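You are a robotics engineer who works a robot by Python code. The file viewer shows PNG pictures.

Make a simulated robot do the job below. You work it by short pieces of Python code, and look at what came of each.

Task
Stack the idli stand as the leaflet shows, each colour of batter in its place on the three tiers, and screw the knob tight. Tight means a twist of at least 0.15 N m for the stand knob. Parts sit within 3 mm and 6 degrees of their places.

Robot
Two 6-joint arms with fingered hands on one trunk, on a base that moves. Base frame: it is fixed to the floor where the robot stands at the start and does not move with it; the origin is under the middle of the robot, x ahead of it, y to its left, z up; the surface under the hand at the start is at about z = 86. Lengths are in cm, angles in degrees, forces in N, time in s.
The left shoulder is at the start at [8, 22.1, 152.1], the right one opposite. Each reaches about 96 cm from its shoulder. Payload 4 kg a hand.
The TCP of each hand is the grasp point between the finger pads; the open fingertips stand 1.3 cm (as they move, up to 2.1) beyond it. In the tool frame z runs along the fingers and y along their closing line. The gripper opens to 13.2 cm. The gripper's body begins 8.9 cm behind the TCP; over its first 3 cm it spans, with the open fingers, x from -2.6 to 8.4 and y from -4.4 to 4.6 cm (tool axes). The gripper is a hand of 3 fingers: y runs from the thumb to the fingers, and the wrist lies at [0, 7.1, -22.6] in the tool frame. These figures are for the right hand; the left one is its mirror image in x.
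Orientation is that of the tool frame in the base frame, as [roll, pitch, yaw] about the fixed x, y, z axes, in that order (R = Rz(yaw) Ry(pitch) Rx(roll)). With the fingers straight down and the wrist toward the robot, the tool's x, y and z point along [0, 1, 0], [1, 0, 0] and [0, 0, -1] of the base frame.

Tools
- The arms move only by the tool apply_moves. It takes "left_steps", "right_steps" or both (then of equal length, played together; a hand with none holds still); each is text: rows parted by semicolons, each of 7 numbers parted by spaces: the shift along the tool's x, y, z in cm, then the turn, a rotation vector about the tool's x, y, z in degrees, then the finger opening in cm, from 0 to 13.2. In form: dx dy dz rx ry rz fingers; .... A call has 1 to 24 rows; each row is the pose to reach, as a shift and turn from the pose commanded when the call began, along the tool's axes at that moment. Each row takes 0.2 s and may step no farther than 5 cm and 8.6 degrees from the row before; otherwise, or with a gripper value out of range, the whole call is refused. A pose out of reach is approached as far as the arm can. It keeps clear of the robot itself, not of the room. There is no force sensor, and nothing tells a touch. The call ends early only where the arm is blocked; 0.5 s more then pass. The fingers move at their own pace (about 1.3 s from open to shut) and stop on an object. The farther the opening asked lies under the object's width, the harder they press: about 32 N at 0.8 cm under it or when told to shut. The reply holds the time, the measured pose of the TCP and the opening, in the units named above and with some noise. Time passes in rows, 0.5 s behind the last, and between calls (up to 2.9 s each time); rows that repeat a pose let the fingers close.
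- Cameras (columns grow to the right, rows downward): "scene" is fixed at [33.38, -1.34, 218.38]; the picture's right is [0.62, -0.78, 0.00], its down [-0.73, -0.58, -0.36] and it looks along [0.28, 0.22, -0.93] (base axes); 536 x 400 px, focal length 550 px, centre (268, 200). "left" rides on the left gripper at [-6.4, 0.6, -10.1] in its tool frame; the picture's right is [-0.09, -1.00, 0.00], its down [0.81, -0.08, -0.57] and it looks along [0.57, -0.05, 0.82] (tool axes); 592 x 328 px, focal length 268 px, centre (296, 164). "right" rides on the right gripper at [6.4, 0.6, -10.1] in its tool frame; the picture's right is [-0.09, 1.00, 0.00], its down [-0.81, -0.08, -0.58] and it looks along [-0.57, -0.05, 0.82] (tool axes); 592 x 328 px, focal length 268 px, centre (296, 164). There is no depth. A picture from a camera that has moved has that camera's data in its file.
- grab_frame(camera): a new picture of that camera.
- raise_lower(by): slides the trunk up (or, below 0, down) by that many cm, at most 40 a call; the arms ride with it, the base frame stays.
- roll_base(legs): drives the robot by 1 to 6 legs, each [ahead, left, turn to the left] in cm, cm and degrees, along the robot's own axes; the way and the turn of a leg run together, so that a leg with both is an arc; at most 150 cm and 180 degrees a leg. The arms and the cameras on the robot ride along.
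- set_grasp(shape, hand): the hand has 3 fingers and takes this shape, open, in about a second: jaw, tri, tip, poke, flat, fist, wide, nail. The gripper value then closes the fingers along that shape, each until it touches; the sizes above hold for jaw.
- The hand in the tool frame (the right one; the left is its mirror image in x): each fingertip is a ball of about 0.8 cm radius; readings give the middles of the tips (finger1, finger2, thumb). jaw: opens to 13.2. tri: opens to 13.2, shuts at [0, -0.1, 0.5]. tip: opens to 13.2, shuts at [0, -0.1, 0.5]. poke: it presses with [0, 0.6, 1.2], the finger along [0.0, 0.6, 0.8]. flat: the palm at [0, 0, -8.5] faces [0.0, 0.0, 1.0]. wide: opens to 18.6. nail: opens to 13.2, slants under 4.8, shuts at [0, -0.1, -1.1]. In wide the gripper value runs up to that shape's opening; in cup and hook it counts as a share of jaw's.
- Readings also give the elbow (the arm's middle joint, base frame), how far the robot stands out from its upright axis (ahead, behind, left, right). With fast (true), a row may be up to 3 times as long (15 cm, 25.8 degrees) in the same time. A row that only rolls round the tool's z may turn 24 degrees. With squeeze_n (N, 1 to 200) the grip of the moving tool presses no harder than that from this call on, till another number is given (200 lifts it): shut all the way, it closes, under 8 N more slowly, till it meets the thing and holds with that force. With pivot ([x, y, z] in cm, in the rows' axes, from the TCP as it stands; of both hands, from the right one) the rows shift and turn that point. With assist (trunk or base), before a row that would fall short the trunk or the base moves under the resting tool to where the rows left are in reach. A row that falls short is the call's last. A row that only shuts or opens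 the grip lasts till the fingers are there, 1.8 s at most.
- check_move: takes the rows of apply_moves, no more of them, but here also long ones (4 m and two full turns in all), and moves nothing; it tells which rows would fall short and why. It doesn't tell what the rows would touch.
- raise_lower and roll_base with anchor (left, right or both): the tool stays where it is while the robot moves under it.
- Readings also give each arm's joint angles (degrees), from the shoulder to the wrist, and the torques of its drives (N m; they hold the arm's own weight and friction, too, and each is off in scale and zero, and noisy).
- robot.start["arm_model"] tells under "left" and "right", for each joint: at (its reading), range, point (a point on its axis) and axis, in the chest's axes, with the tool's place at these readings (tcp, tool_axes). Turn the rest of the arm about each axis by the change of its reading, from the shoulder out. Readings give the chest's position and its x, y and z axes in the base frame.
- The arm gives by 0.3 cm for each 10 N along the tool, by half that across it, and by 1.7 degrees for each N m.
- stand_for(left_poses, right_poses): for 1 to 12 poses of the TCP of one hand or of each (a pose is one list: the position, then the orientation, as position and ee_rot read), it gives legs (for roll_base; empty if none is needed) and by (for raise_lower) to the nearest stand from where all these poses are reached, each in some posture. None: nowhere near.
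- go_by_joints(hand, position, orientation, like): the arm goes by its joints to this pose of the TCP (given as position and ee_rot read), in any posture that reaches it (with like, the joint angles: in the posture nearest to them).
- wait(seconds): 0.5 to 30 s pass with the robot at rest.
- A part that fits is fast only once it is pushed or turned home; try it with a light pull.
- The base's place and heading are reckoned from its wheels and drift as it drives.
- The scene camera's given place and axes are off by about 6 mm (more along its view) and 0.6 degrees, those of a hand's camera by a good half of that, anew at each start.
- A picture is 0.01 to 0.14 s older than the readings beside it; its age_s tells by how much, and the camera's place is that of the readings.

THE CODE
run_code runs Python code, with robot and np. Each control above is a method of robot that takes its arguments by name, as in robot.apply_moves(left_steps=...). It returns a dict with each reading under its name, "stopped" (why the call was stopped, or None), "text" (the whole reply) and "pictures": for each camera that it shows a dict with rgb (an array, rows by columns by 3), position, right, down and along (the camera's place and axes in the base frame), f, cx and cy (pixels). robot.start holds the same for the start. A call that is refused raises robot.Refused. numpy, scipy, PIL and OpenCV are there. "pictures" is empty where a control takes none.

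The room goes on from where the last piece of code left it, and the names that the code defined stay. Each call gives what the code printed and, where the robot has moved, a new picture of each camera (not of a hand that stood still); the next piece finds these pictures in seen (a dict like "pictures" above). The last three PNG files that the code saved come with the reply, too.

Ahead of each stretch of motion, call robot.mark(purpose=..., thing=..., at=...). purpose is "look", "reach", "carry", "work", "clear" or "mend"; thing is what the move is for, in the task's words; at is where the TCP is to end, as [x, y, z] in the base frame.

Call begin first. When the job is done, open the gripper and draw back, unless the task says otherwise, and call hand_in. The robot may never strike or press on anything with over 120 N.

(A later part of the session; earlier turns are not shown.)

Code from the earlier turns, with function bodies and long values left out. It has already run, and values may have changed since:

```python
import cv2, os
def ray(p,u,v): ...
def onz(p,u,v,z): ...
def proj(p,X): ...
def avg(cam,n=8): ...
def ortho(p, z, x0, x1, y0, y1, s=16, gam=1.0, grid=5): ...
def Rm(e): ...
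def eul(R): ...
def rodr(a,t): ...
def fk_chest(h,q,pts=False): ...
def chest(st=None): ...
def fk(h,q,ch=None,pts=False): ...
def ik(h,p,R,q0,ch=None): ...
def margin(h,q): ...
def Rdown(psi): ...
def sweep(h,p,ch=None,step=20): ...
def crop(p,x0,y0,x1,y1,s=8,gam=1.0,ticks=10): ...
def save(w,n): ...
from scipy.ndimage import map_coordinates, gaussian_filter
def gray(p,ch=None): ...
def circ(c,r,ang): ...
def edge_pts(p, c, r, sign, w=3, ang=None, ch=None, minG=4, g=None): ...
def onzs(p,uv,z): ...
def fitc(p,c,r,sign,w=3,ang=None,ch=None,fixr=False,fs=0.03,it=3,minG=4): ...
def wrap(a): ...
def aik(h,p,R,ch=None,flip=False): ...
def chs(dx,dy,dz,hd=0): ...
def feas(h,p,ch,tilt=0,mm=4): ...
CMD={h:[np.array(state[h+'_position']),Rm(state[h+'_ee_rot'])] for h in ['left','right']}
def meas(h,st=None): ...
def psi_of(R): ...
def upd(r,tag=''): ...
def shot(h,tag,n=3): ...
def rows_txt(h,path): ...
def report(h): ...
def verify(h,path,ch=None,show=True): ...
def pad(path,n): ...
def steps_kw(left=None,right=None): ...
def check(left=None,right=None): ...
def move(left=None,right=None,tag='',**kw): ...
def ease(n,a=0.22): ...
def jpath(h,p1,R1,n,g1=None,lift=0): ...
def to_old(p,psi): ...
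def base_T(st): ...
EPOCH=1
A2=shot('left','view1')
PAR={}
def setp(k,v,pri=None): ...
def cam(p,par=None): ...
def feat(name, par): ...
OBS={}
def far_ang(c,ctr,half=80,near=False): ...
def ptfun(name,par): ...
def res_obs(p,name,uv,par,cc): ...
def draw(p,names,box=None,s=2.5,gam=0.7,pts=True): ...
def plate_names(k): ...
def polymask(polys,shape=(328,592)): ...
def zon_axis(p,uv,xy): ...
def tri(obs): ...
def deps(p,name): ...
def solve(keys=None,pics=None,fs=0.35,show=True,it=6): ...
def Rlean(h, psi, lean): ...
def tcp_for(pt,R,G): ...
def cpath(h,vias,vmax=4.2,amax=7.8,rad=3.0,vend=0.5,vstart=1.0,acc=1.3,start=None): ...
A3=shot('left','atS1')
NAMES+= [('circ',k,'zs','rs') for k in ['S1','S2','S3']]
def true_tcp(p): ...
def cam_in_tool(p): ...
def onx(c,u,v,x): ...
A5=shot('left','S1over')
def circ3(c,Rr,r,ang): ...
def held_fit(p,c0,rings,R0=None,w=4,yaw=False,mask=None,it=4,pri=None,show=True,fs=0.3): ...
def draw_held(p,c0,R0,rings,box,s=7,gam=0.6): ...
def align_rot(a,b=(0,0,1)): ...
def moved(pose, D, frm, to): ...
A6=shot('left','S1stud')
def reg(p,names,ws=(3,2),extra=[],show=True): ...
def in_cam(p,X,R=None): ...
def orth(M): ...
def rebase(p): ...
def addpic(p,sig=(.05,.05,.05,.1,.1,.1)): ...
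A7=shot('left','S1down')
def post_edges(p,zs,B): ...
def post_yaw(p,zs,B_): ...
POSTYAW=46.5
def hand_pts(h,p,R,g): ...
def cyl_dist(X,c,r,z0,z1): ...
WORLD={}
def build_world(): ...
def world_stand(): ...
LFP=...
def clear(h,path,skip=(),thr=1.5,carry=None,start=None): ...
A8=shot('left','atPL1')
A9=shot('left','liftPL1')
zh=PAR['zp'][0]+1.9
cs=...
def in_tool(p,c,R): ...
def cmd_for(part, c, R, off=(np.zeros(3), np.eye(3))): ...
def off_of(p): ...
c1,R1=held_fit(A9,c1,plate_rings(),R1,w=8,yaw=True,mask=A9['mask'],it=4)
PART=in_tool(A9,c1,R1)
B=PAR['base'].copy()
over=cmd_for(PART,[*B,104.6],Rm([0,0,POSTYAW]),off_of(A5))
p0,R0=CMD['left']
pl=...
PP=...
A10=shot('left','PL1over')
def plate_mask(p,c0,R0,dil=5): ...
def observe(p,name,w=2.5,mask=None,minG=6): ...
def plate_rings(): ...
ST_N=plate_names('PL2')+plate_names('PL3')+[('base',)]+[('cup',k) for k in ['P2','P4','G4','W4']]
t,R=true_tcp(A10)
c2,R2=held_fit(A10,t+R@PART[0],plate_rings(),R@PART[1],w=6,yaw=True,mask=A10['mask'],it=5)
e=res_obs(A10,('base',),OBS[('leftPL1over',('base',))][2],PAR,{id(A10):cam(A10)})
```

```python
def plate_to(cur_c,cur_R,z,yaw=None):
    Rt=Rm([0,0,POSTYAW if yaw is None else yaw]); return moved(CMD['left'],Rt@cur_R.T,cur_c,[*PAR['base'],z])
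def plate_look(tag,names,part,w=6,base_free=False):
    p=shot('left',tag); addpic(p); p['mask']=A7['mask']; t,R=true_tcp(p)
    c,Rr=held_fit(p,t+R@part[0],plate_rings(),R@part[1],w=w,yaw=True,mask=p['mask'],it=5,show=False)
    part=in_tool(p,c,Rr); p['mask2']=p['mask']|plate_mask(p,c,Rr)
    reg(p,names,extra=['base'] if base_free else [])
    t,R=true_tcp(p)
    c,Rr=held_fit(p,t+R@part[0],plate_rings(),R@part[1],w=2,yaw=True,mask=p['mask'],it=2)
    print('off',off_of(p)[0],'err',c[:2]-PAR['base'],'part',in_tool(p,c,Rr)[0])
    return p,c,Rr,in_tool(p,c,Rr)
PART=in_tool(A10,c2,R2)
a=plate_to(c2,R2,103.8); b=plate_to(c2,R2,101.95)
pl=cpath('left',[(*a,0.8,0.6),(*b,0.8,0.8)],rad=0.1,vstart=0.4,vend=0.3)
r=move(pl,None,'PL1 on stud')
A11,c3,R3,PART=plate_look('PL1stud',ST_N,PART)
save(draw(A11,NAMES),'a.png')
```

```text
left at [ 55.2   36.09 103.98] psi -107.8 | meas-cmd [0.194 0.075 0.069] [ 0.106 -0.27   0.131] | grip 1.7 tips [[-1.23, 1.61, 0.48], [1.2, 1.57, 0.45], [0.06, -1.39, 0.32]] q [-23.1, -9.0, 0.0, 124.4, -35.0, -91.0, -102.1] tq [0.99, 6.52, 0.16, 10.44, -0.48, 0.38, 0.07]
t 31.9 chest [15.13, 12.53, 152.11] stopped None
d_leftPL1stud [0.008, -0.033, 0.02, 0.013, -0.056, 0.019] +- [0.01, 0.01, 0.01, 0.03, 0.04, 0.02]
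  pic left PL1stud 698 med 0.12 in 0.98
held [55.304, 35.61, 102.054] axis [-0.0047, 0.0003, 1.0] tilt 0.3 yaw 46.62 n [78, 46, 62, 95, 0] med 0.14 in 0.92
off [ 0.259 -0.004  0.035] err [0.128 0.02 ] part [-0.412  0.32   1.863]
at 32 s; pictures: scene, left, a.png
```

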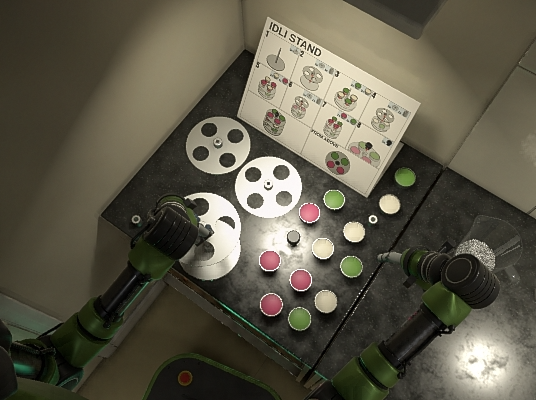

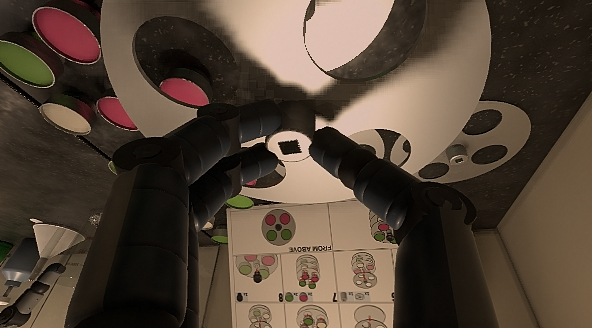

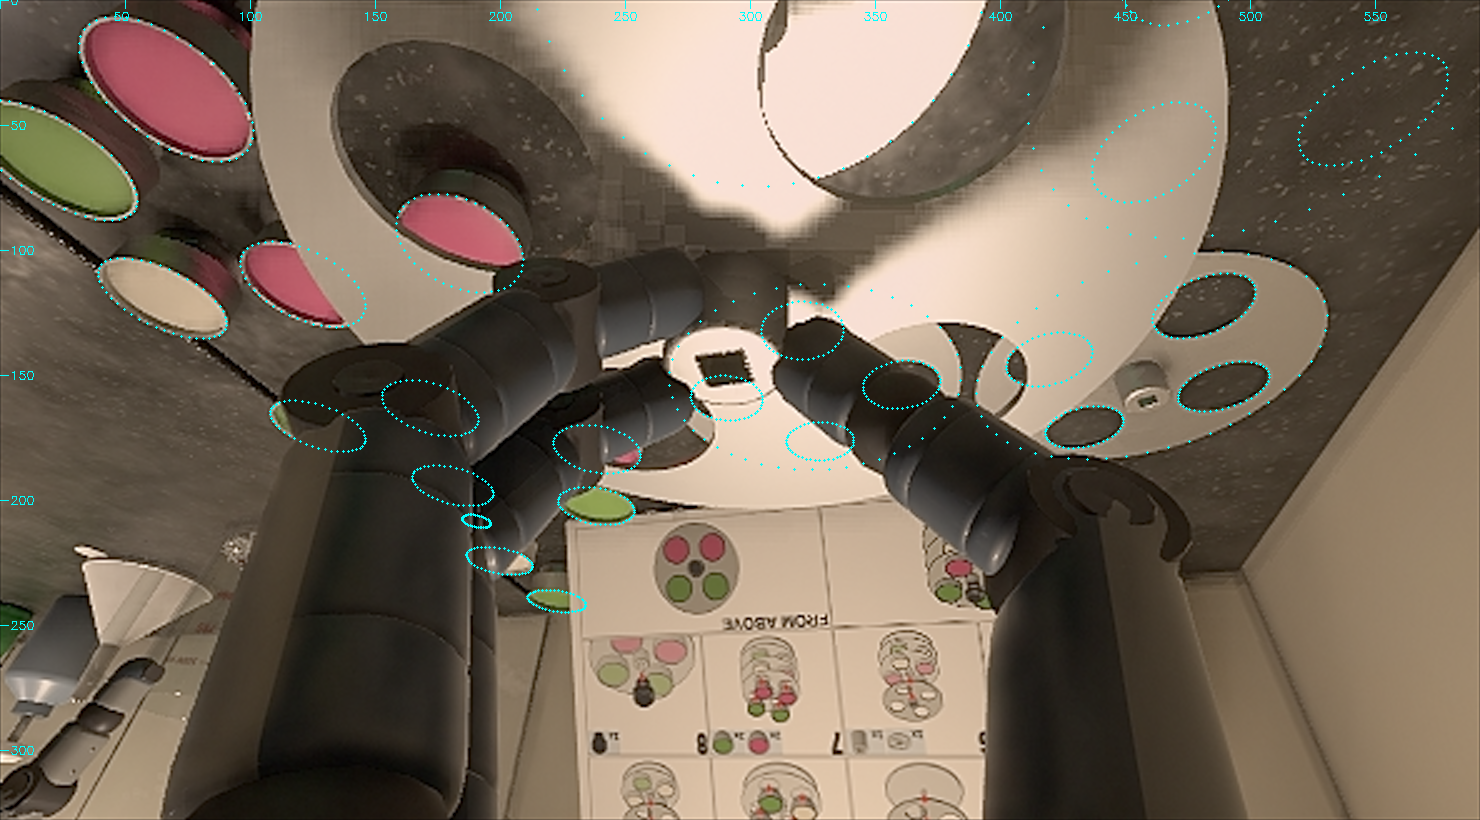

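```python
a=plate_to(c3,R3,101.85); b=plate_to(c3,R3,101.6); c=plate_to(c3,R3,101.3); d=plate_to(c3,R3,100.95)
r=move([(*a,0.8),(*b,0.8),(*c,0.8),(*d,0.8)],None,'PL1 on square')
A12,c4,R4,PART=plate_look('PL1sq',ST_N,PART)
save(crop(A12,250,90,340,180,9,0.8),'a.png')
```

```text
left at [ 55.11  36.07 102.9 ] psi -107.8 | meas-cmd [0.222 0.075 0.091] [-0.186 -0.142  0.232] | grip 1.7 tips [[-1.23, 1.61, 0.48], [1.2, 1.57, 0.45], [0.06, -1.39, 0.32]] q [-22.9, -9.5, 0.0, 123.1, -34.6, -89.9, -101.4] tq [0.6, 6.43, 0.16, 9.61, -0.5, 0.43, 0.08]
t 33.1 chest [15.14, 12.53, 152.11] stopped None
d_leftPL1sq [0.036, -0.008, -0.012, 0.052, 0.059, -0.057] +- [0.01, 0.01, 0.01, 0.03, 0.04, 0.02]
  pic left PL1sq 659 med 0.12 in 1.00
held [55.129, 35.581, 100.942] axis [0.0014, 0.0057, 1.0] tilt 0.3 yaw 46.63 n [78, 45, 56, 93, 0] med 0.12 in 0.94
off [ 0.214 -0.004  0.026] err [-0.048 -0.009] part [-0.408  0.318  1.866]
at 33 s; pictures: scene, left, a.png
```

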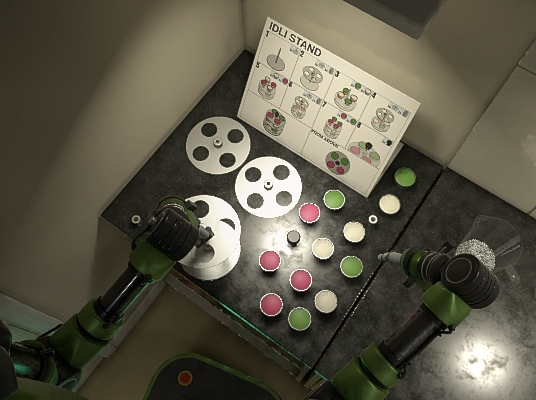

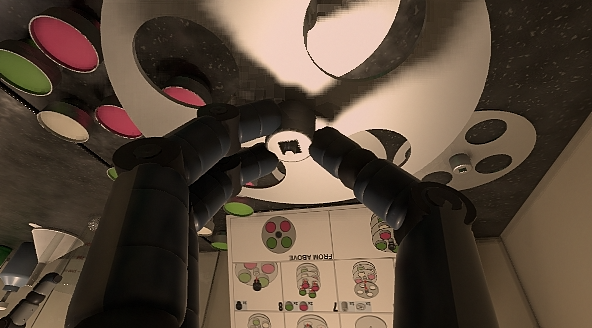

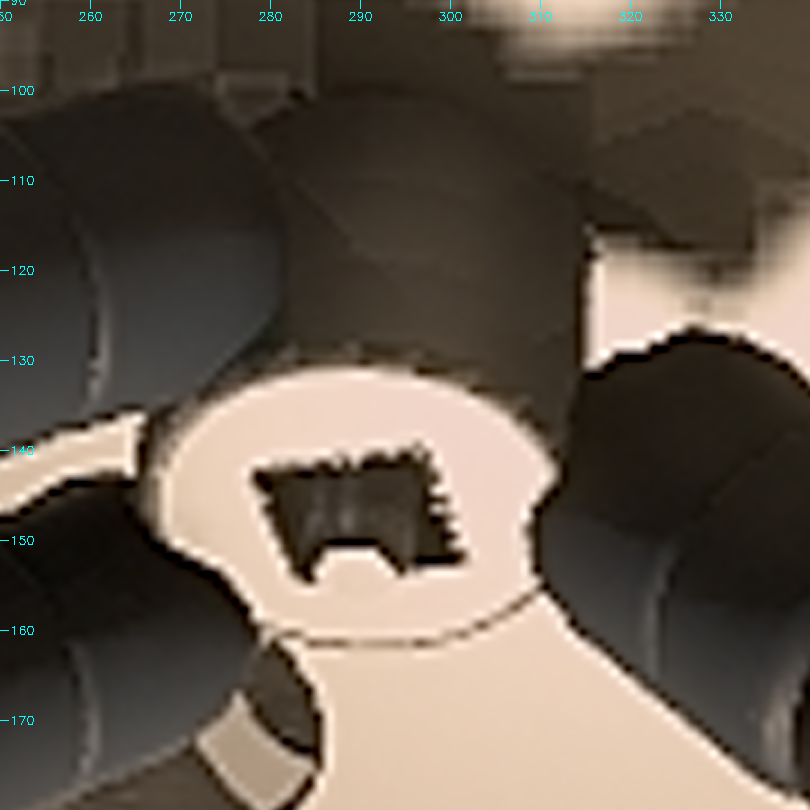

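```python
B=PAR['base'].copy(); zb=PAR['zb'][0]
p0,R0=CMD['left']; lean_now=np.degrees(np.arcsin(R0[2,0])); print(lean_now)
piv=c4+R4[:,2]*1.35
a=moved((p0,R0),np.eye(3),piv,[B[0],B[1],99.5])
D2=rodr(R0[:,1],np.radians(21-lean_now))
b=moved((p0,R0),D2,piv,[B[0]+0.02,B[1],95.5]); c=moved((p0,R0),D2,piv,[B[0]+0.05,B[1],zb+2.73+0.2+1.35+0.1])
pl=cpath('left',[(*a,0.8,1.4),(*b,0.8,1.6),(*c,0.8,1.6)],rad=0.2,vstart=0.4,vend=0.3,acc=0.6); verify('left',pl)
clear('left',pl[4:],carry=(1.7,),thr=2)
r=move(pl,None,'PL1 down',squeeze_n=10)
A13,c5,R5,PART=plate_look('PL1down',ST_N+[('cup','P1'),('cup','P3')],PART,w=10)
save(draw(A13,NAMES),'a.png')
```

```text
16.709576776341542
left rows 9 maxstep 1.57 cm 1.7 deg min margin 24.3 at 0 jump 4 qend [-22. -14.   0. 108. -36. -70. -87.]
  clearance {'post': (0.29, 0), 'stud': (0.58, 0)}
left at [55.08 36.13 91.53] psi -108.1 | meas-cmd [0.133 0.123 0.026] [ 0.006 -0.004 -0.073] | grip 1.65 tips [[-1.23, 1.61, 0.48], [1.2, 1.57, 0.45], [0.06, -1.39, 0.32]] q [-22.1, -14.1, 0.0, 107.2, -36.2, -69.4, -87.6] tq [3.02, 4.28, -0.05, 8.39, -1.1, 0.05, -0.07]
t 35.4 chest [14.91, 12.45, 152.06] stopped None
d_leftPL1down [0.015, -0.05, 0.073, -0.042, 0.002, 0.04] +- [0.01, 0.01, 0.01, 0.02, 0.04, 0.02]
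  pic left PL1down 488 med 0.14 in 0.97
held [55.196, 35.6, 89.729] axis [-0.0286, 0.0201, 0.9994] tilt 2.0 yaw 46.41 n [80, 48, 78, 100, 0] med 0.12 in 0.97
off [0.154 0.044 0.096] err [0.02  0.009] part [-0.46  0.34  1.84]
at 35 s; pictures: scene, left, a.png
```

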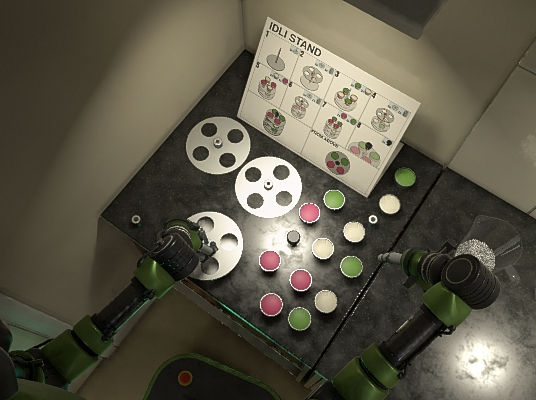

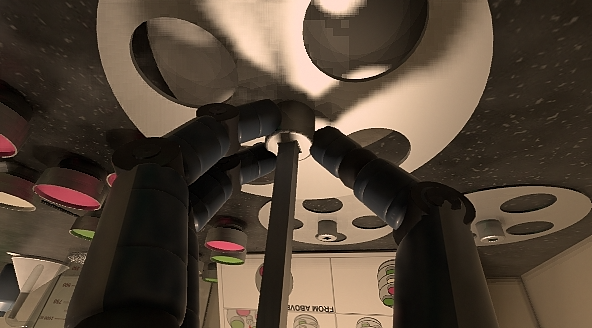

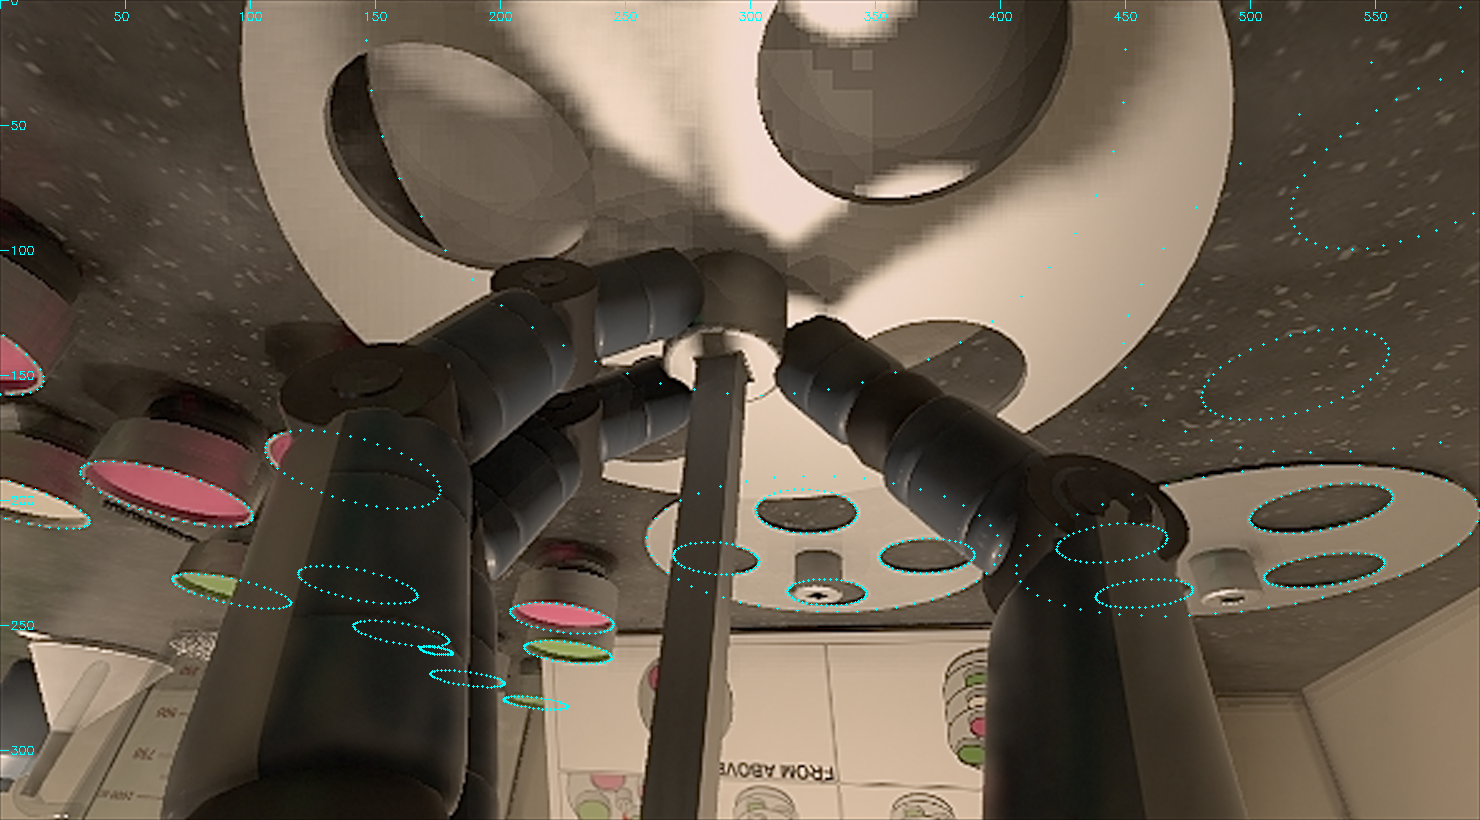

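```python
ZP1=PAR['zb'][0]+2.73+0.2
WORLD['T1']=(PAR['base'].copy(),8.7,ZP1-0.2,ZP1); WORLD['T1hub']=(PAR['base'].copy(),1.15,ZP1,ZP1+1.9)
HANG={'BL':0,'FL':90,'FR':180,'BR':270}
def hole_xy(n,c=None,yaw=None):
    a=np.radians((POSTYAW if yaw is None else yaw)+HANG[n]); return (PAR['base'] if c is None else np.array(c[:2]))+PAR['pitch'][0]*np.array([np.cos(a),np.sin(a)])
GC=np.array([0,0.06,0.47]); DROP=0.68
def static_clear(h,p,R,g,skip=()):
    X,r=hand_pts(h,p,R,g); ds={k:(cyl_dist(X,*v)-r).min() for k,v in WORLD.items() if k not in skip}
    if X[:,0].max()>80: ds['leaflet']=(np.linalg.norm(X[:,None]-LFP[None],axis=2).min(1)-r).min()
    k=min(ds,key=ds.get); return k,ds[k]
def options(h,xy,zrim,g,skip,psis,lean=0,up=7,ch=None):
    s=[]
    for psi in psis:
        R=Rlean(h,psi,lean); p=tcp_for([*xy,zrim-DROP],R,GC); ms=[]
        for dz in(0,up):
            q=aik(h,p+[-0.37,-0.1,0.3+dz],R,ch); ms.append(-99 if q is None else margin(h,q))
        k,d=static_clear(h,p,R,g,skip); s.append('%d:%s %.1f m%.0f/%.0f'%(psi,k,d,*ms))
    print(' | '.join(s))
for k in ['G4','W4']:
    print(k); options('left',PAR[k],PAR['zc'][0],6.6,[k],range(-180,-70,10))
for n in ['FR','FL']:
    print(n,hole_xy(n)); options('left',hole_xy(n),ZP1+1.75,6.2,['T1'],range(-150,-60,10),up=4)
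for k in ['G3','W3','W2']:
    print(k); options('right',PAR[k],PAR['zc'][0],6.6,[k],range(-150,-20,10))
for n in ['BL','BR','FR']:
    print(n,hole_xy(n)); options('right',hole_xy(n),ZP1+1.75,6.2,['T1'],range(-130,-20,10),up=4)
```

```text
G4
-180:W4 -0.0 m42/36 | -170:W4 0.6 m47/37 | -160:W4 1.3 m41/31 | -150:P3 1.1 m35/26 | -140:P3 1.1 m29/20 | -130:P3 1.3 m23/14 | -120:P4 1.4 m18/8 | -110:P4 0.7 m13/3 | -100:P4 0.0 m8/-2 | -90:P4 -0.4 m4/-7 | -80:P4 -0.6 m1/-11
W4
-180:G4 -0.6 m40/34 | -170:G4 -0.3 m51/42 | -160:G4 0.2 m47/37 | -150:G4 0.9 m41/32 | -140:G4 1.7 m36/26 | -130:P3 1.4 m31/21 | -120:P3 0.7 m26/15 | -110:P3 0.1 m22/10 | -100:P3 -0.2 m19/6 | -90:P3 -0.2 m18/2 | -80:P3 0.0 m-99/-1
FR [51.529 31.746]
-150:T1hub -0.4 m39/33 | -140:post -1.1 m40/34 | -130:post -1.4 m35/30 | -120:T1hub -0.6 m28/23 | -110:post -0.1 m22/17 | -100:post 0.0 m16/11 | -90:post 0.5 m10/4 | -80:post 1.1 m4/-1 | -70:stud 1.1 m-1/-7
FL [51.333 39.238]
-150:stud 1.1 m27/24 | -140:stud 1.1 m39/32 | -130:stud 1.1 m40/33 | -120:stud 1.1 m37/31 | -110:stud 1.1 m30/25 | -100:stud 1.1 m23/18 | -90:post 0.6 m17/12 | -80:T1hub -0.1 m11/6 | -70:T1hub -0.8 m5/-0
G3
-150:W2 0.7 m14/11 | -140:W2 0.8 m28/23 | -130:W2 1.2 m40/34 | -120:W3 1.5 m47/37 | -110:W3 0.8 m41/31 | -100:W3 0.3 m35/26 | -90:W3 0.1 m29/20 | -80:W3 0.1 m23/14 | -70:W3 0.4 m17/8 | -60:W3 1.0 m12/2 | -50:W3 1.7 m7/-3 | -40:W3 2.5 m3/-8 | -30:W2 3.0 m-1/-12
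W3
-150:P3 1.6 m1/-1 | -140:G3 1.8 m15/12 | -130:G3 1.1 m28/24 | -120:G3 0.5 m40/34 | -110:G3 0.1 m47/38 | -100:G3 -0.0 m42/32 | -90:G3 0.1 m36/26 | -80:G3 0.1 m30/20 | -70:G3 -0.0 m24/15 | -60:G3 0.1 m18/9 | -50:G3 0.6 m13/4 | -40:W2 0.7 m8/-2 | -30:W2 0.8 m4/-6
W2
-150:G3 0.9 m11/8 | -140:G3 0.7 m25/21 | -130:G3 0.7 m38/32 | -120:G3 0.9 m49/43 | -110:G3 1.4 m47/37 | -100:G2 1.8 m42/32 | -90:G2 2.2 m36/26 | -80:S3 2.6 m31/21 | -70:S3 1.8 m26/15 | -60:S3 1.1 m21/10 | -50:S3 0.4 m18/6 | -40:S3 -0.1 m15/2 | -30:S3 -0.2 m14/-2
BL [58.824 39.434]
-130:post -0.8 m2/1 | -120:post -1.6 m-3/-4 | -110:T1hub -0.9 m11/10 | -100:T1hub -0.3 m25/22 | -90:T1hub 0.4 m37/34 | -80:post 1.1 m49/45 | -70:stud 1.1 m45/39 | -60:stud 1.1 m40/34 | -50:stud 1.1 m34/28 | -40:stud 1.1 m29/23 | -30:stud 1.1 m24/18
BR [59.02  31.942]
-130:stud 1.1 m-6/-6 | -120:stud 1.1 m4/3 | -110:stud 1.1 m18/15 | -100:stud 1.1 m30/27 | -90:post 0.6 m42/38 | -80:post 0.1 m44/39 | -70:post -0.1 m38/33 | -60:T1hub -0.4 m32/27 | -50:post -1.1 m26/21 | -40:post -1.4 m21/16 | -30:T1hub -0.6 m15/10
FR [51.529 31.746]
-130:post -1.4 m5/4 | -120:T1hub -0.6 m-7/-7 | -110:post -0.1 m8/6 | -100:post 0.0 m21/19 | -90:post 0.5 m33/30 | -80:post 0.8 m44/41 | -70:post -0.0 m41/35 | -60:post -0.7 m35/29 | -50:post -1.2 m29/23 | -40:post -1.0 m22/17 | -30:post -1.2 m17/11
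at 35 s; pictures: none, as the robot has not moved
```

```python
def U(a): return np.array([np.cos(np.radians(a)),np.sin(np.radians(a)),0])
Zv=np.array([0,0,1.])
OFFS={'left':np.array([0.05,-0.02,0.08]),'right':np.zeros(3)}
def cup_pose(h,xy,zrim,psi,lean=0):
    R=Rlean(h,psi,lean); return tcp_for([xy[0],xy[1],zrim-DROP],R,GC)-OFFS[h],R
p0,R0=CMD['left']
gp,Rg=cup_pose('left',PAR['G4'],PAR['zc'][0],-128,4)
rel=[(p0,R0,2.7),(p0,R0,3.8)]
pl=rel+cpath('left',[(p0+U(163)*5+[0,0,5],R0,4.4),(np.array([49.5,26,96.5]),Rlean('left',-114,14),5.5),(gp+[-0.3,0.5,6.5],Rg,6.6),(gp,Rg,6.6,1.6)],start=rel[-1],rad=3)
verify('left',pl); clear('left',pl[1:],thr=2,start=pl[0]); clear('left',pl[3:],thr=2,start=pl[2])
for a in pl: print(a[0],a[2])
```

```text
left rows 17 maxstep 4.16 cm 3.8 deg min margin 15.5 at 10 jump 9 qend [-61.  14.   0.  75. -40. -91. -81.]
  clearance {'T1hub': (0.29, 0), 'T1': (0.3, 0), 'G4': (0.65, 15), 'post': (0.73, 0), 'stud': (1.02, 0), 'P3': (1.47, 15), 'table': (1.58, 15), 'P4': (1.94, 15)}
  clearance {'G4': (0.65, 13), 'post': (1.34, 0), 'P3': (1.47, 13), 'table': (1.58, 13), 'stud': (1.63, 0), 'T1hub': (1.66, 0), 'P4': (1.94, 13)}
[54.947 36.007 91.504] 2.7
[54.947 36.007 91.504] 3.8
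[53.846 36.344 92.656] 3.938253693606198
[51.892 36.923 94.698] 4.184819932200051
[50.2   35.762 96.366] 4.5413766865620495
[49.839 31.84  96.502] 4.939884829539629
[49.644 27.69  96.494] 5.338392972517208
[50.158 23.616 96.393] 5.643162057006219
[51.246 19.604 96.215] 5.883985091390173
[52.341 15.592 96.037] 6.124808125774126
[53.406 11.687 95.863] 6.35924584853751
[54.133  9.051 95.468] 6.5324260254411115
[54.431  8.036 94.599] 6.6
[54.593  7.549 93.412] 6.6
[54.677  7.384 91.879] 6.6
[54.749  7.263 90.3  ] 6.6
[54.801  7.177 89.184] 6.6
at 35 s; pictures: none, as the robot has not moved
```

```python
c=check(pl)
if 'every row is in reach' in c['text']:
    robot.mark(purpose='reach',thing='green batter cup',at=list(map(float,gp)))
    r=move(pl,None,'to G4')
    A14=shot('left','atG4'); addpic(A14)
    S4pic=avg('scene',4); S4pic.update(hand='scene',tag='scene4',epoch=0)
    save(draw(A14,NAMES),'a.png')
```

```text
left rows 17 maxstep 4.16 cm 3.8 deg min margin 15.5 at 10 jump 9 qend [-61.  14.   0.  75. -40. -91. -81.]
every row is in reach
left fingertips at the last pose, as now bent (base frame): [[53.2, 6.7, 88.6], [55.0, 5.3, 88.7], [55.9, 8.4, 88.8]]
left at [54.87  7.32 89.04] psi -127.8 | meas-cmd [ 0.069  0.143 -0.144] [ 0.219 -0.044  0.214] | grip 6.48 tips [[-1.22, 4.03, 0.51], [1.22, 4.04, 0.5], [-0.01, -4.23, 0.38]] q [-61.2, 13.6, 0.0, 74.5, -40.4, -90.5, -80.1] tq [-0.24, 14.94, 0.28, 9.38, -0.61, -0.01, 0.07]
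t 40.3 chest [15.11, 12.46, 152.14] stopped None
at 40 s; pictures: scene, left, a.png
```

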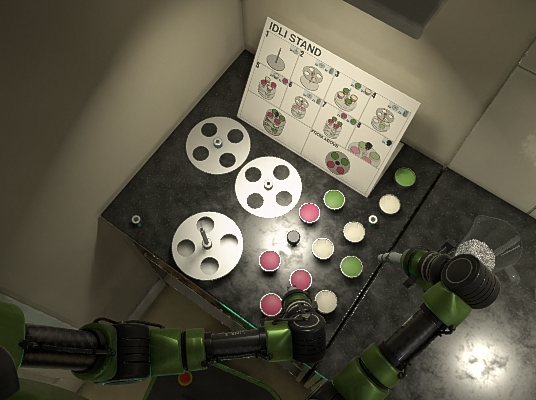

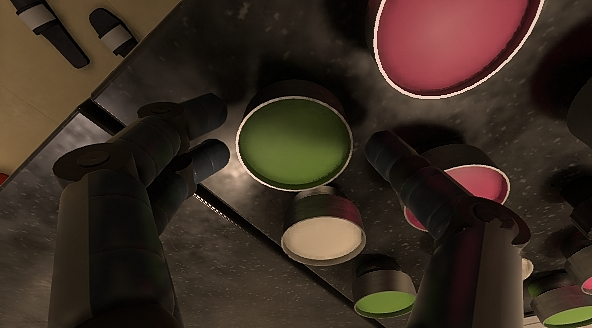

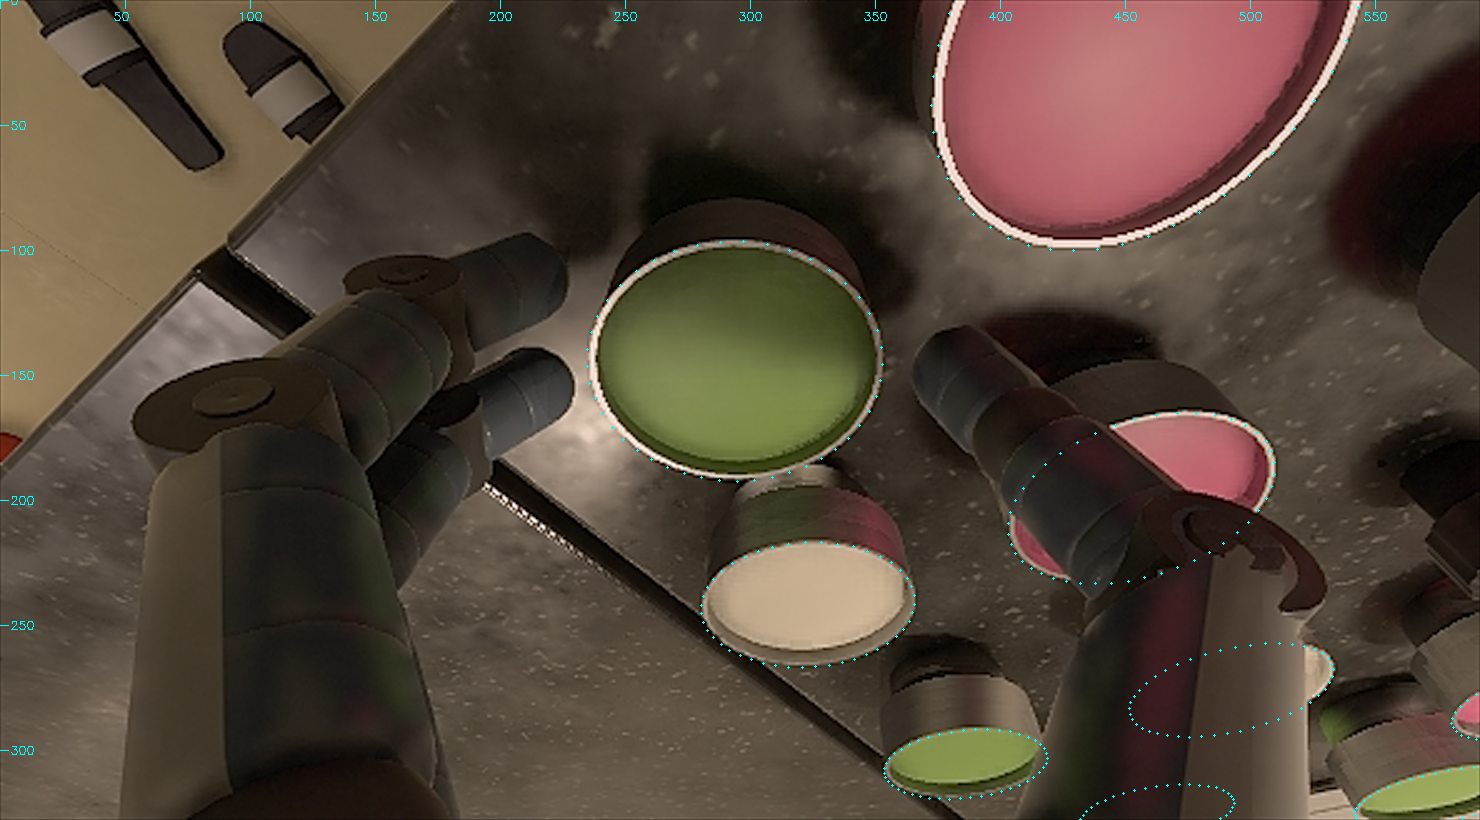

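```python
def zkey(n,d): return 'z'+n if 'z'+n in PAR else d
def feat(name,par):
    k=name[0]
    if k=='plate': v=par[name[1]]; return np.array([v[0],v[1],par[zkey(name[1],'zp')][0]]),par['Rp'][0]
    if k=='hole':
        v=par[name[1]]; a=np.radians(v[2]+90*name[2]); q=par['pitch'][0]
        return np.array([v[0]+q*np.cos(a),v[1]+q*np.sin(a),par[zkey(name[1],'zp')][0]]),par['rh'][0]
    if k=='base': return np.r_[par['base'],par['zb']],par['Rb'][0]
    if k=='cup': return np.r_[par[name[1]],par[zkey(name[1],'zc')]],par['rc'][0]
    if k=='circ': return np.r_[par[name[1]][:2],par[name[2]]],par[name[3]][0]
def deps(p,name):
    d=['he_'+p['hand'],'d_'+p['hand']+p['tag'],'bias_'+p['hand']]+(['ep%d'%p['epoch']] if p['epoch']!=EPOCH else [])
    k=name[0]
    d+={'plate':lambda:[name[1],zkey(name[1],'zp'),'Rp'],'hole':lambda:[name[1],zkey(name[1],'zp'),'rh','pitch'],'base':lambda:['base','zb','Rb'],'cup':lambda:[name[1],zkey(name[1],'zc'),'rc']}.get(k,lambda:[x for x in name[1:] if isinstance(x,str)])()
    return d
MCUP={'left':polymask([[(48,328),(60,190),(52,165),(80,145),(135,120),(140,102),(185,100),(212,92),(229,110),(222,135),(231,155),(200,195),(160,235),(184,328)],[(405,328),(432,240),(363,150),(372,130),(395,128),(470,195),(510,197),(532,225),(525,328)]])}
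A14['mask']=MCUP['left']
setp('T1',[*PAR['base'],POSTYAW],[1,1,10]); setp('zT1',ZP1,0.05)
for w in (3,2):
    for n in [('cup',k) for k in ['G4','P4','W4','P3','G3']]: observe(A14,n,w)
    observe(S4pic,('plate','T1'),2)
    solve(show=['T1','zT1','base','zc','rc','zp','he_left','d_leftatG4','G4','W4'] if w==2 else False)
t,R=true_tcp(A14); print('cup in tool',R.T@(np.r_[PAR['G4'],PAR['zc'][0]-DROP]-t),off_of(A14)[0])
save(draw(S4pic,plate_names('T1'),(160,200,260,295),12,0.9),'a.png')
def cup_pts(h,R,lean=0):
    # the held cup as small balls in the tool frame
    out=[]
    for a in np.radians(np.arange(0,360,15)):
        for r_,z in((2.56,DROP-0.1),(2.56,DROP-1.65),(2.0,DROP-3.15)): out.append((*(GC+R.T@[r_*np.cos(a),r_*np.sin(a),z]),0.1))
    return np.array(out)
p0,R0=CMD['left']; zrim1=ZP1+1.75
tp,Rt=cup_pose('left',hole_xy('FR',PAR['T1']),zrim1+2.0,-85,4)
pl=cpath('left',[(p0+[0,0,5.5],R0,3.0),(np.r_[tp[:2]+[-0.5,-4],tp[2]+1.6],Rlean('left',-90,4),3.0),(tp,Rt,3.0,1.5)],rad=2.5,vmax=3.8,acc=1.0)
verify('left',pl); clear('left',pl,skip=['G4'],carry=(5.05,cup_pts('left',R0)),thr=2)
for a in pl: print(a[0])
```

```text
he_left [-0.076, 0.219, -0.462, -0.334, -0.072, 0.163] +- [0.05, 0.07, 0.1, 0.03, 0.05, 0.05]
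zp [86.36] +- [0.11]
zc [89.444] +- [0.11]
rc [2.649] +- [0.0]
base [55.185, 35.603] +- [0.06, 0.05]
W4 [61.924, 4.674] +- [0.07, 0.06]
G4 [54.843, 7.099] +- [0.06, 0.06]
d_leftatG4 [-0.013, -0.018, 0.044, -0.082, -0.025, -0.017] +- [0.04, 0.04, 0.02, 0.06, 0.05, 0.05]
T1 [55.209, 35.643, 46.5] +- [0.06, 0.06, 10.0]
zT1 [89.566] +- [0.05]
  pic left PL1down 488 med 0.14 in 0.97
  pic left atG4 334 med 0.16 in 0.93
cup in tool [0.007 0.152 0.343] [ 0.111  0.061 -0.078]
left rows 12 maxstep 3.78 cm 6.8 deg min margin 4.1 at 8 jump 5 qend [ -34.   -4.    0.  103.  -40. -108.  -75.]
  clearance {'T1': (0.42, 11), 'table': (0.45, 0), 'T1hub': (1.46, 11), 'stud': (1.79, 11), 'post': (1.91, 11)}
[54.801  7.177 90.672]
[54.784  7.268 93.055]
[54.447  9.089 94.644]
[53.767 12.769 94.668]
[53.08  16.483 94.657]
[52.394 20.196 94.646]
[51.733 23.77  94.636]
[51.252 26.472 94.605]
[51.127 28.19  94.352]
[51.191 29.587 93.935]
[51.359 30.962 93.39 ]
[51.474 31.876 93.024]
at 40 s; pictures: a.png
```

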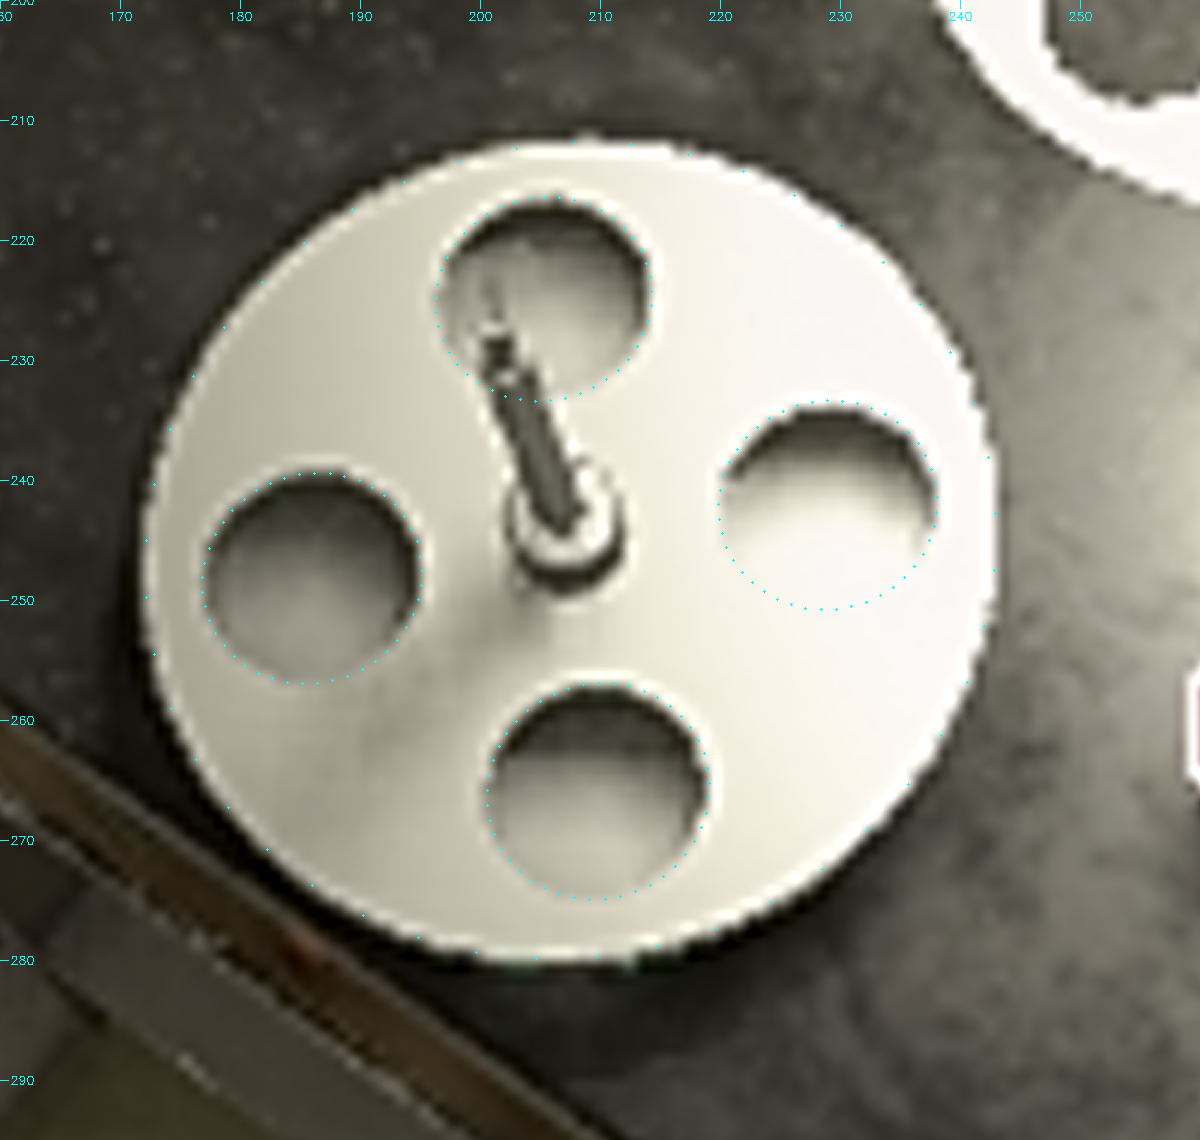

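```python
robot.mark(purpose='carry',thing='green batter cup',at=list(map(float,tp-[0,0,2])))
p1=p0+[-0.03,-0.08,0.12]
cl=[(p1,R0,5.6),(p1,R0,3.0),(p1,R0,3.0),(p1,R0,3.0)]
r=move(cl+pl,None,'G4 to FR',squeeze_n=8)
A15=shot('left','G4pre'); addpic(A15)
del WORLD['G4']
NAMES=[n for n in NAMES if n[1:2] not in(('PL1',),('S1',),('G4',))]+plate_names('T1')
save(draw(A15,NAMES),'a.png')
```

```text
left at [51.55 32.05 93.05] psi -85.0 | meas-cmd [0.076 0.174 0.026] [ 0.017 -0.199  0.   ] | grip 4.6 tips [[-1.19, 3.21, 0.48], [1.17, 3.06, 0.64], [-0.02, -3.22, 0.43]] q [-33.7, -4.0, 0.0, 102.2, -40.1, -108.0, -74.8] tq [-0.04, 8.44, 0.22, 9.81, -0.61, -0.01, 0.02]
t 44.5 chest [15.08, 12.51, 152.12] stopped None
at 44 s; pictures: scene, left, a.png
```

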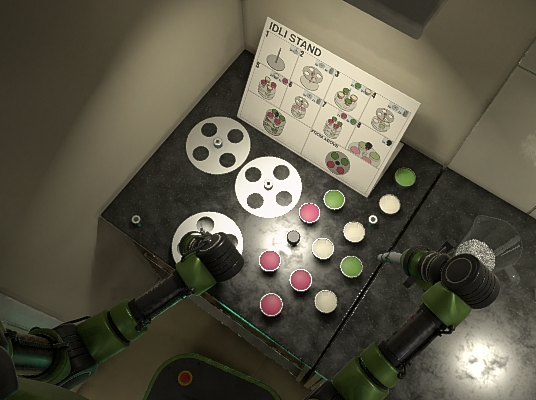

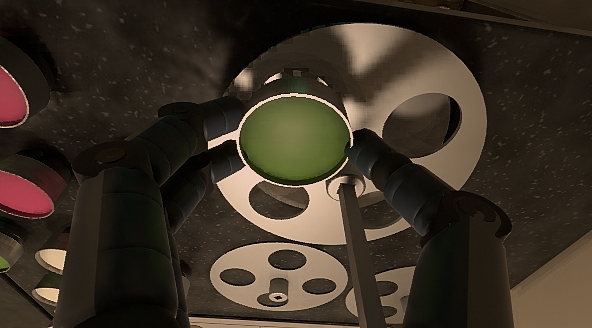

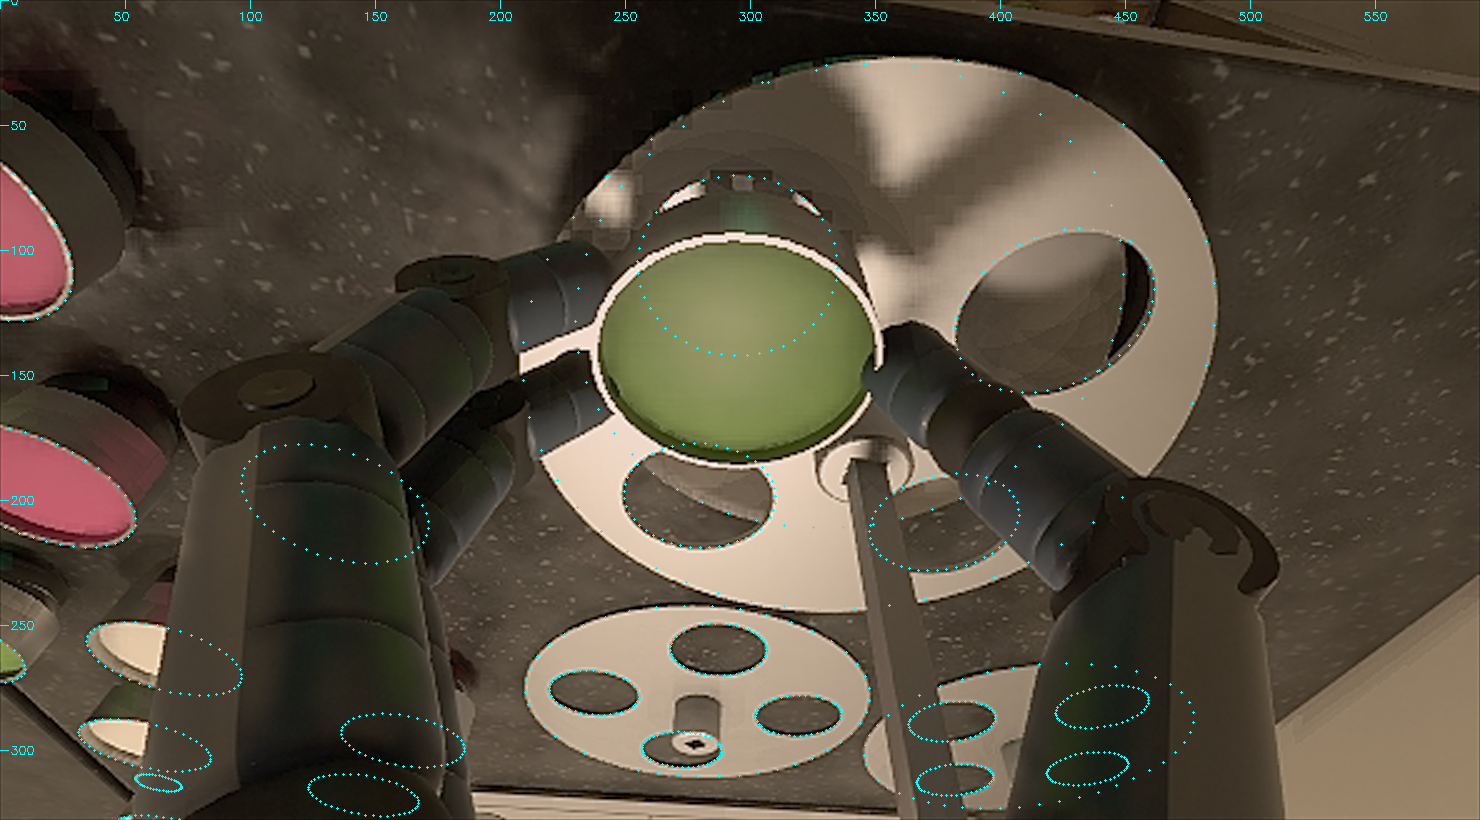

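```python
ri_c=fitc(cam(A14),[*PAR['P4'],PAR['zc'][0]],2.53,-1,2.5,fs=0.02); print(ri_c[:4]); print(fitc(cam(A14),[*PAR['G4'],PAR['zc'][0]],2.53,-1,2,fs=0.02)[:4],fitc(cam(A14),[*PAR['G4'],PAR['zc'][0]],2.65,1,2,fs=0.02)[:4])
def cyl_mask(p,c0,R0,r,z0,z1,dil=5):
    uv=np.r_[proj(cam(p),circ3(c0+R0[:,2]*z0,R0,r,np.linspace(0,6.28,60))),proj(cam(p),circ3(c0+R0[:,2]*z1,R0,r,np.linspace(0,6.28,60)))]
    m=np.zeros(p['rgb'].shape[:2],np.uint8); cv2.fillConvexPoly(m,cv2.convexHull(np.round(np.clip(uv,-3000,3000)).astype(np.int32)),1)
    return cv2.dilate(m,np.ones((dil,dil),np.uint8))>0
CUPR=[((0,0,0),2.65,1,np.radians(np.arange(0,360,3))),((0,0,0),2.53,-1,np.radians(np.arange(0,360,3)))]
MHOLD={'left':A3['mask']}
PLACED={}
def cup_look(p,tier,hole,w=5,pic=True):
    h=p['hand']; t,R=true_tcp(p); fm=MHOLD[h]
    c,Rc=held_fit(p,t+R@GC+[0,0,DROP],CUPR[:1],np.eye(3),w=w+2,mask=fm,it=4,show=False)
    c,Rc=held_fit(p,c,CUPR,Rc,w=1.5,mask=fm,it=2)
    m=fm|cyl_mask(p,c,Rc,2.66,0,-1.8)|cyl_mask(p,np.r_[PAR[tier][:2],PAR['z'+tier]],np.eye(3),0.55,0,103.3-PAR['z'+tier][0],3)
    for (ti,ho) in PLACED:
        if ti==tier: m=m|cyl_mask(p,np.r_[hole_xy(ho,PAR[tier],PAR[tier][2]),PAR['z'+tier]],np.eye(3),2.7,0,1.8)
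    rings=[x for i,x in enumerate(plate_rings()) if i==0 or (tier,['BL','FL','FR','BR'][i-1]) not in PLACED]
    cp,Rp=held_fit(p,np.r_[PAR[tier][:2],PAR['z'+tier]],rings,Rm([0,0,PAR[tier][2]]),w=w,yaw=True,mask=m,it=5)
    a=np.radians(HANG[hole]); H_=cp+Rp@[PAR['pitch'][0]*np.cos(a),PAR['pitch'][0]*np.sin(a),0]
    foot=c-3.2*Rc[:,2]
    print('hole',H_,'foot-hole',foot-H_,'cup in tool',R.T@(c-t),'meas off',off_of(p)[0])
    if pic:
        w_=draw_held(p,cp,Rp,rings,(60,0,540,300),3,0.7)
        for u,v in (proj(cam(p),circ3(c,Rc,2.65,np.radians(np.arange(0,360,8))))-(60,0))*3: cv2.circle(w_,(int(u),int(v)),1,(255,255,0),-1)
        save(w_,'a.png')
    return c,Rc,H_,Rp,cp
LK=cup_look(A15,'T1','FR')
```

```text
(array([53.366, 14.393, 89.444]), np.float64(2.5350399397992107), np.float64(0.006005840219827974), np.int64(53))
(array([54.837,  7.106, 89.444]), np.float64(2.5357720591028965), np.float64(0.006247511118718574), np.int64(90)) (array([54.844,  7.096, 89.444]), np.float64(2.650897063853368), np.float64(0.0052674793736220415), np.int64(89))
held [51.523, 31.811, 93.197] axis [0.0252, -0.0041, 0.9997] tilt 1.5 yaw 0.00 n [65, 77] med 0.13 in 0.99
held [55.202, 35.603, 89.678] axis [-0.0004, -0.0006, 1.0] tilt 0.0 yaw 46.01 n [171, 32, 86, 15, 88] med 0.16 in 0.97
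hole [51.522 31.791 89.674] foot-hole [-0.08   0.034  0.324] cup in tool [-0.026  0.146 -0.182] meas off [ 0.075  0.084 -0.007]
at 44 s; pictures: a.png
```

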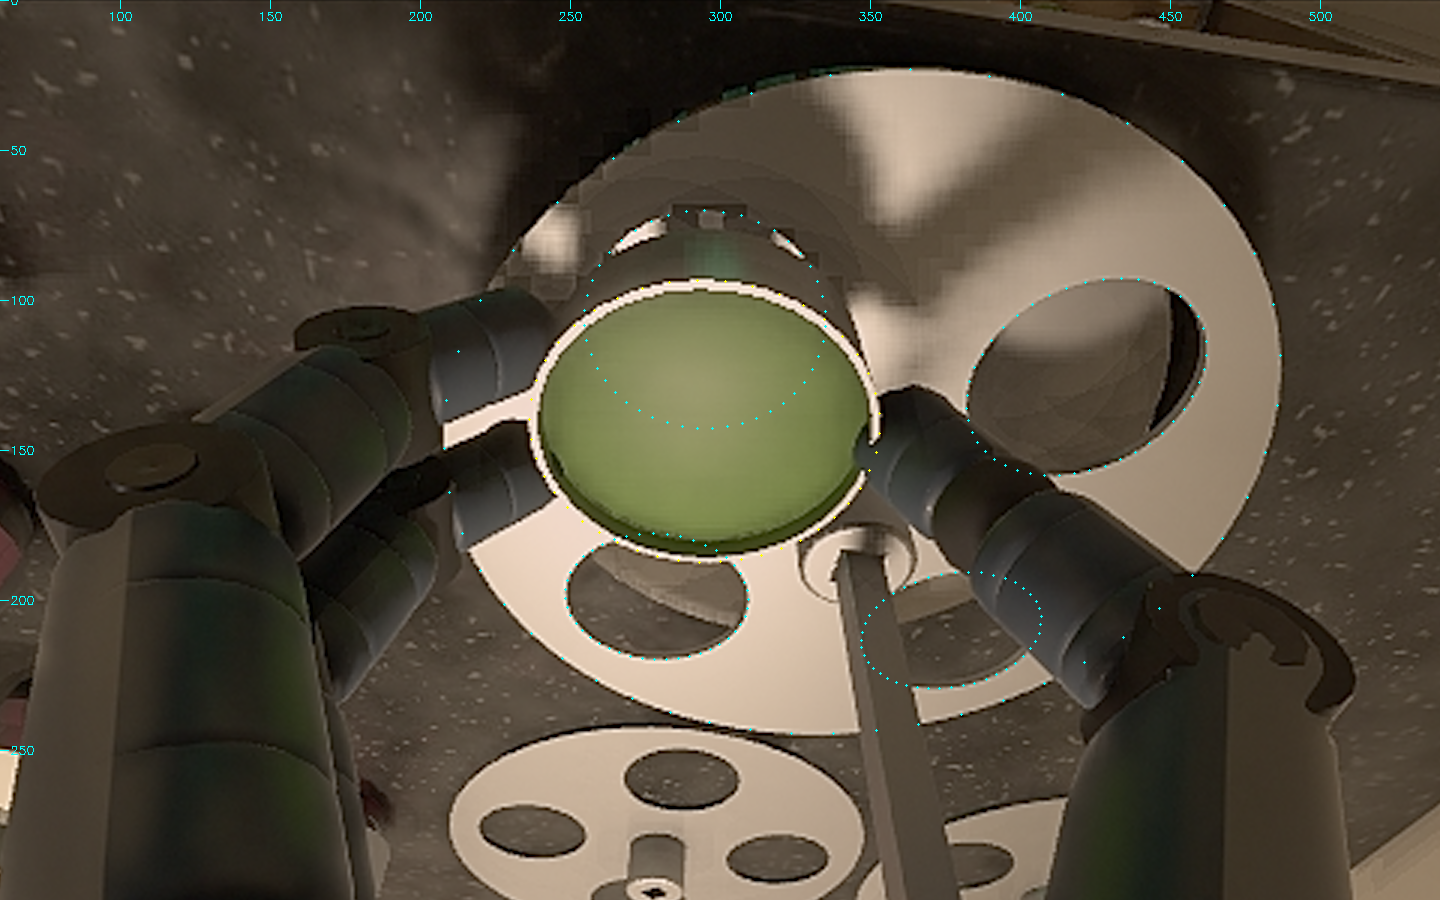

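```python
def seat_rows(h,LK,extra=0.03,g=3.0):
    c,Rc,H_,Rp,cp=LK; D=align_rot(Rc[:,2],Rp[:,2]); foot=c-3.2*Rc[:,2]; n=Rp[:,2]
    z0=(foot-H_)@n; zs=[z for z in (0.1,-0.35,-0.95) if z<z0-0.1]+[-1.45+extra]
    return [(*moved(CMD[h],D,foot,H_+n*z),g) for z in zs]
pl=seat_rows('left',LK)
r=move(pl,None,'G4 seat')
A16=shot('left','G4seat'); addpic(A16)
LK2=cup_look(A16,'T1','FR')
```

```text
left at [51.56 32.09 91.23] psi -84.9 | meas-cmd [ 0.084  0.236 -0.05 ] [ 0.235 -0.033  0.096] | grip 4.6 tips [[-1.19, 3.21, 0.48], [1.17, 3.06, 0.64], [-0.02, -3.22, 0.43]] q [-33.9, -4.7, 0.0, 100.0, -39.7, -104.8, -71.7] tq [0.23, 8.0, 0.07, 9.42, -0.61, -0.06, 0.04]
t 45.6 chest [15.08, 12.5, 152.12] stopped None
held [51.736, 31.979, 91.016] axis [0.033, -0.0888, 0.9955] tilt 5.4 yaw 0.44 n [58, 52] med 0.24 in 0.77
held [55.24, 35.684, 89.623] axis [-0.0021, -0.0026, 1.0] tilt 0.2 yaw 46.17 n [162, 42, 78, 0, 120] med 0.12 in 0.97
hole [51.57  31.861 89.606] foot-hole [ 0.06   0.403 -1.775] cup in tool [0.074 0.045 0.196] meas off [ 0.164  0.163 -0.076]
at 46 s; pictures: scene, left, a.png
```

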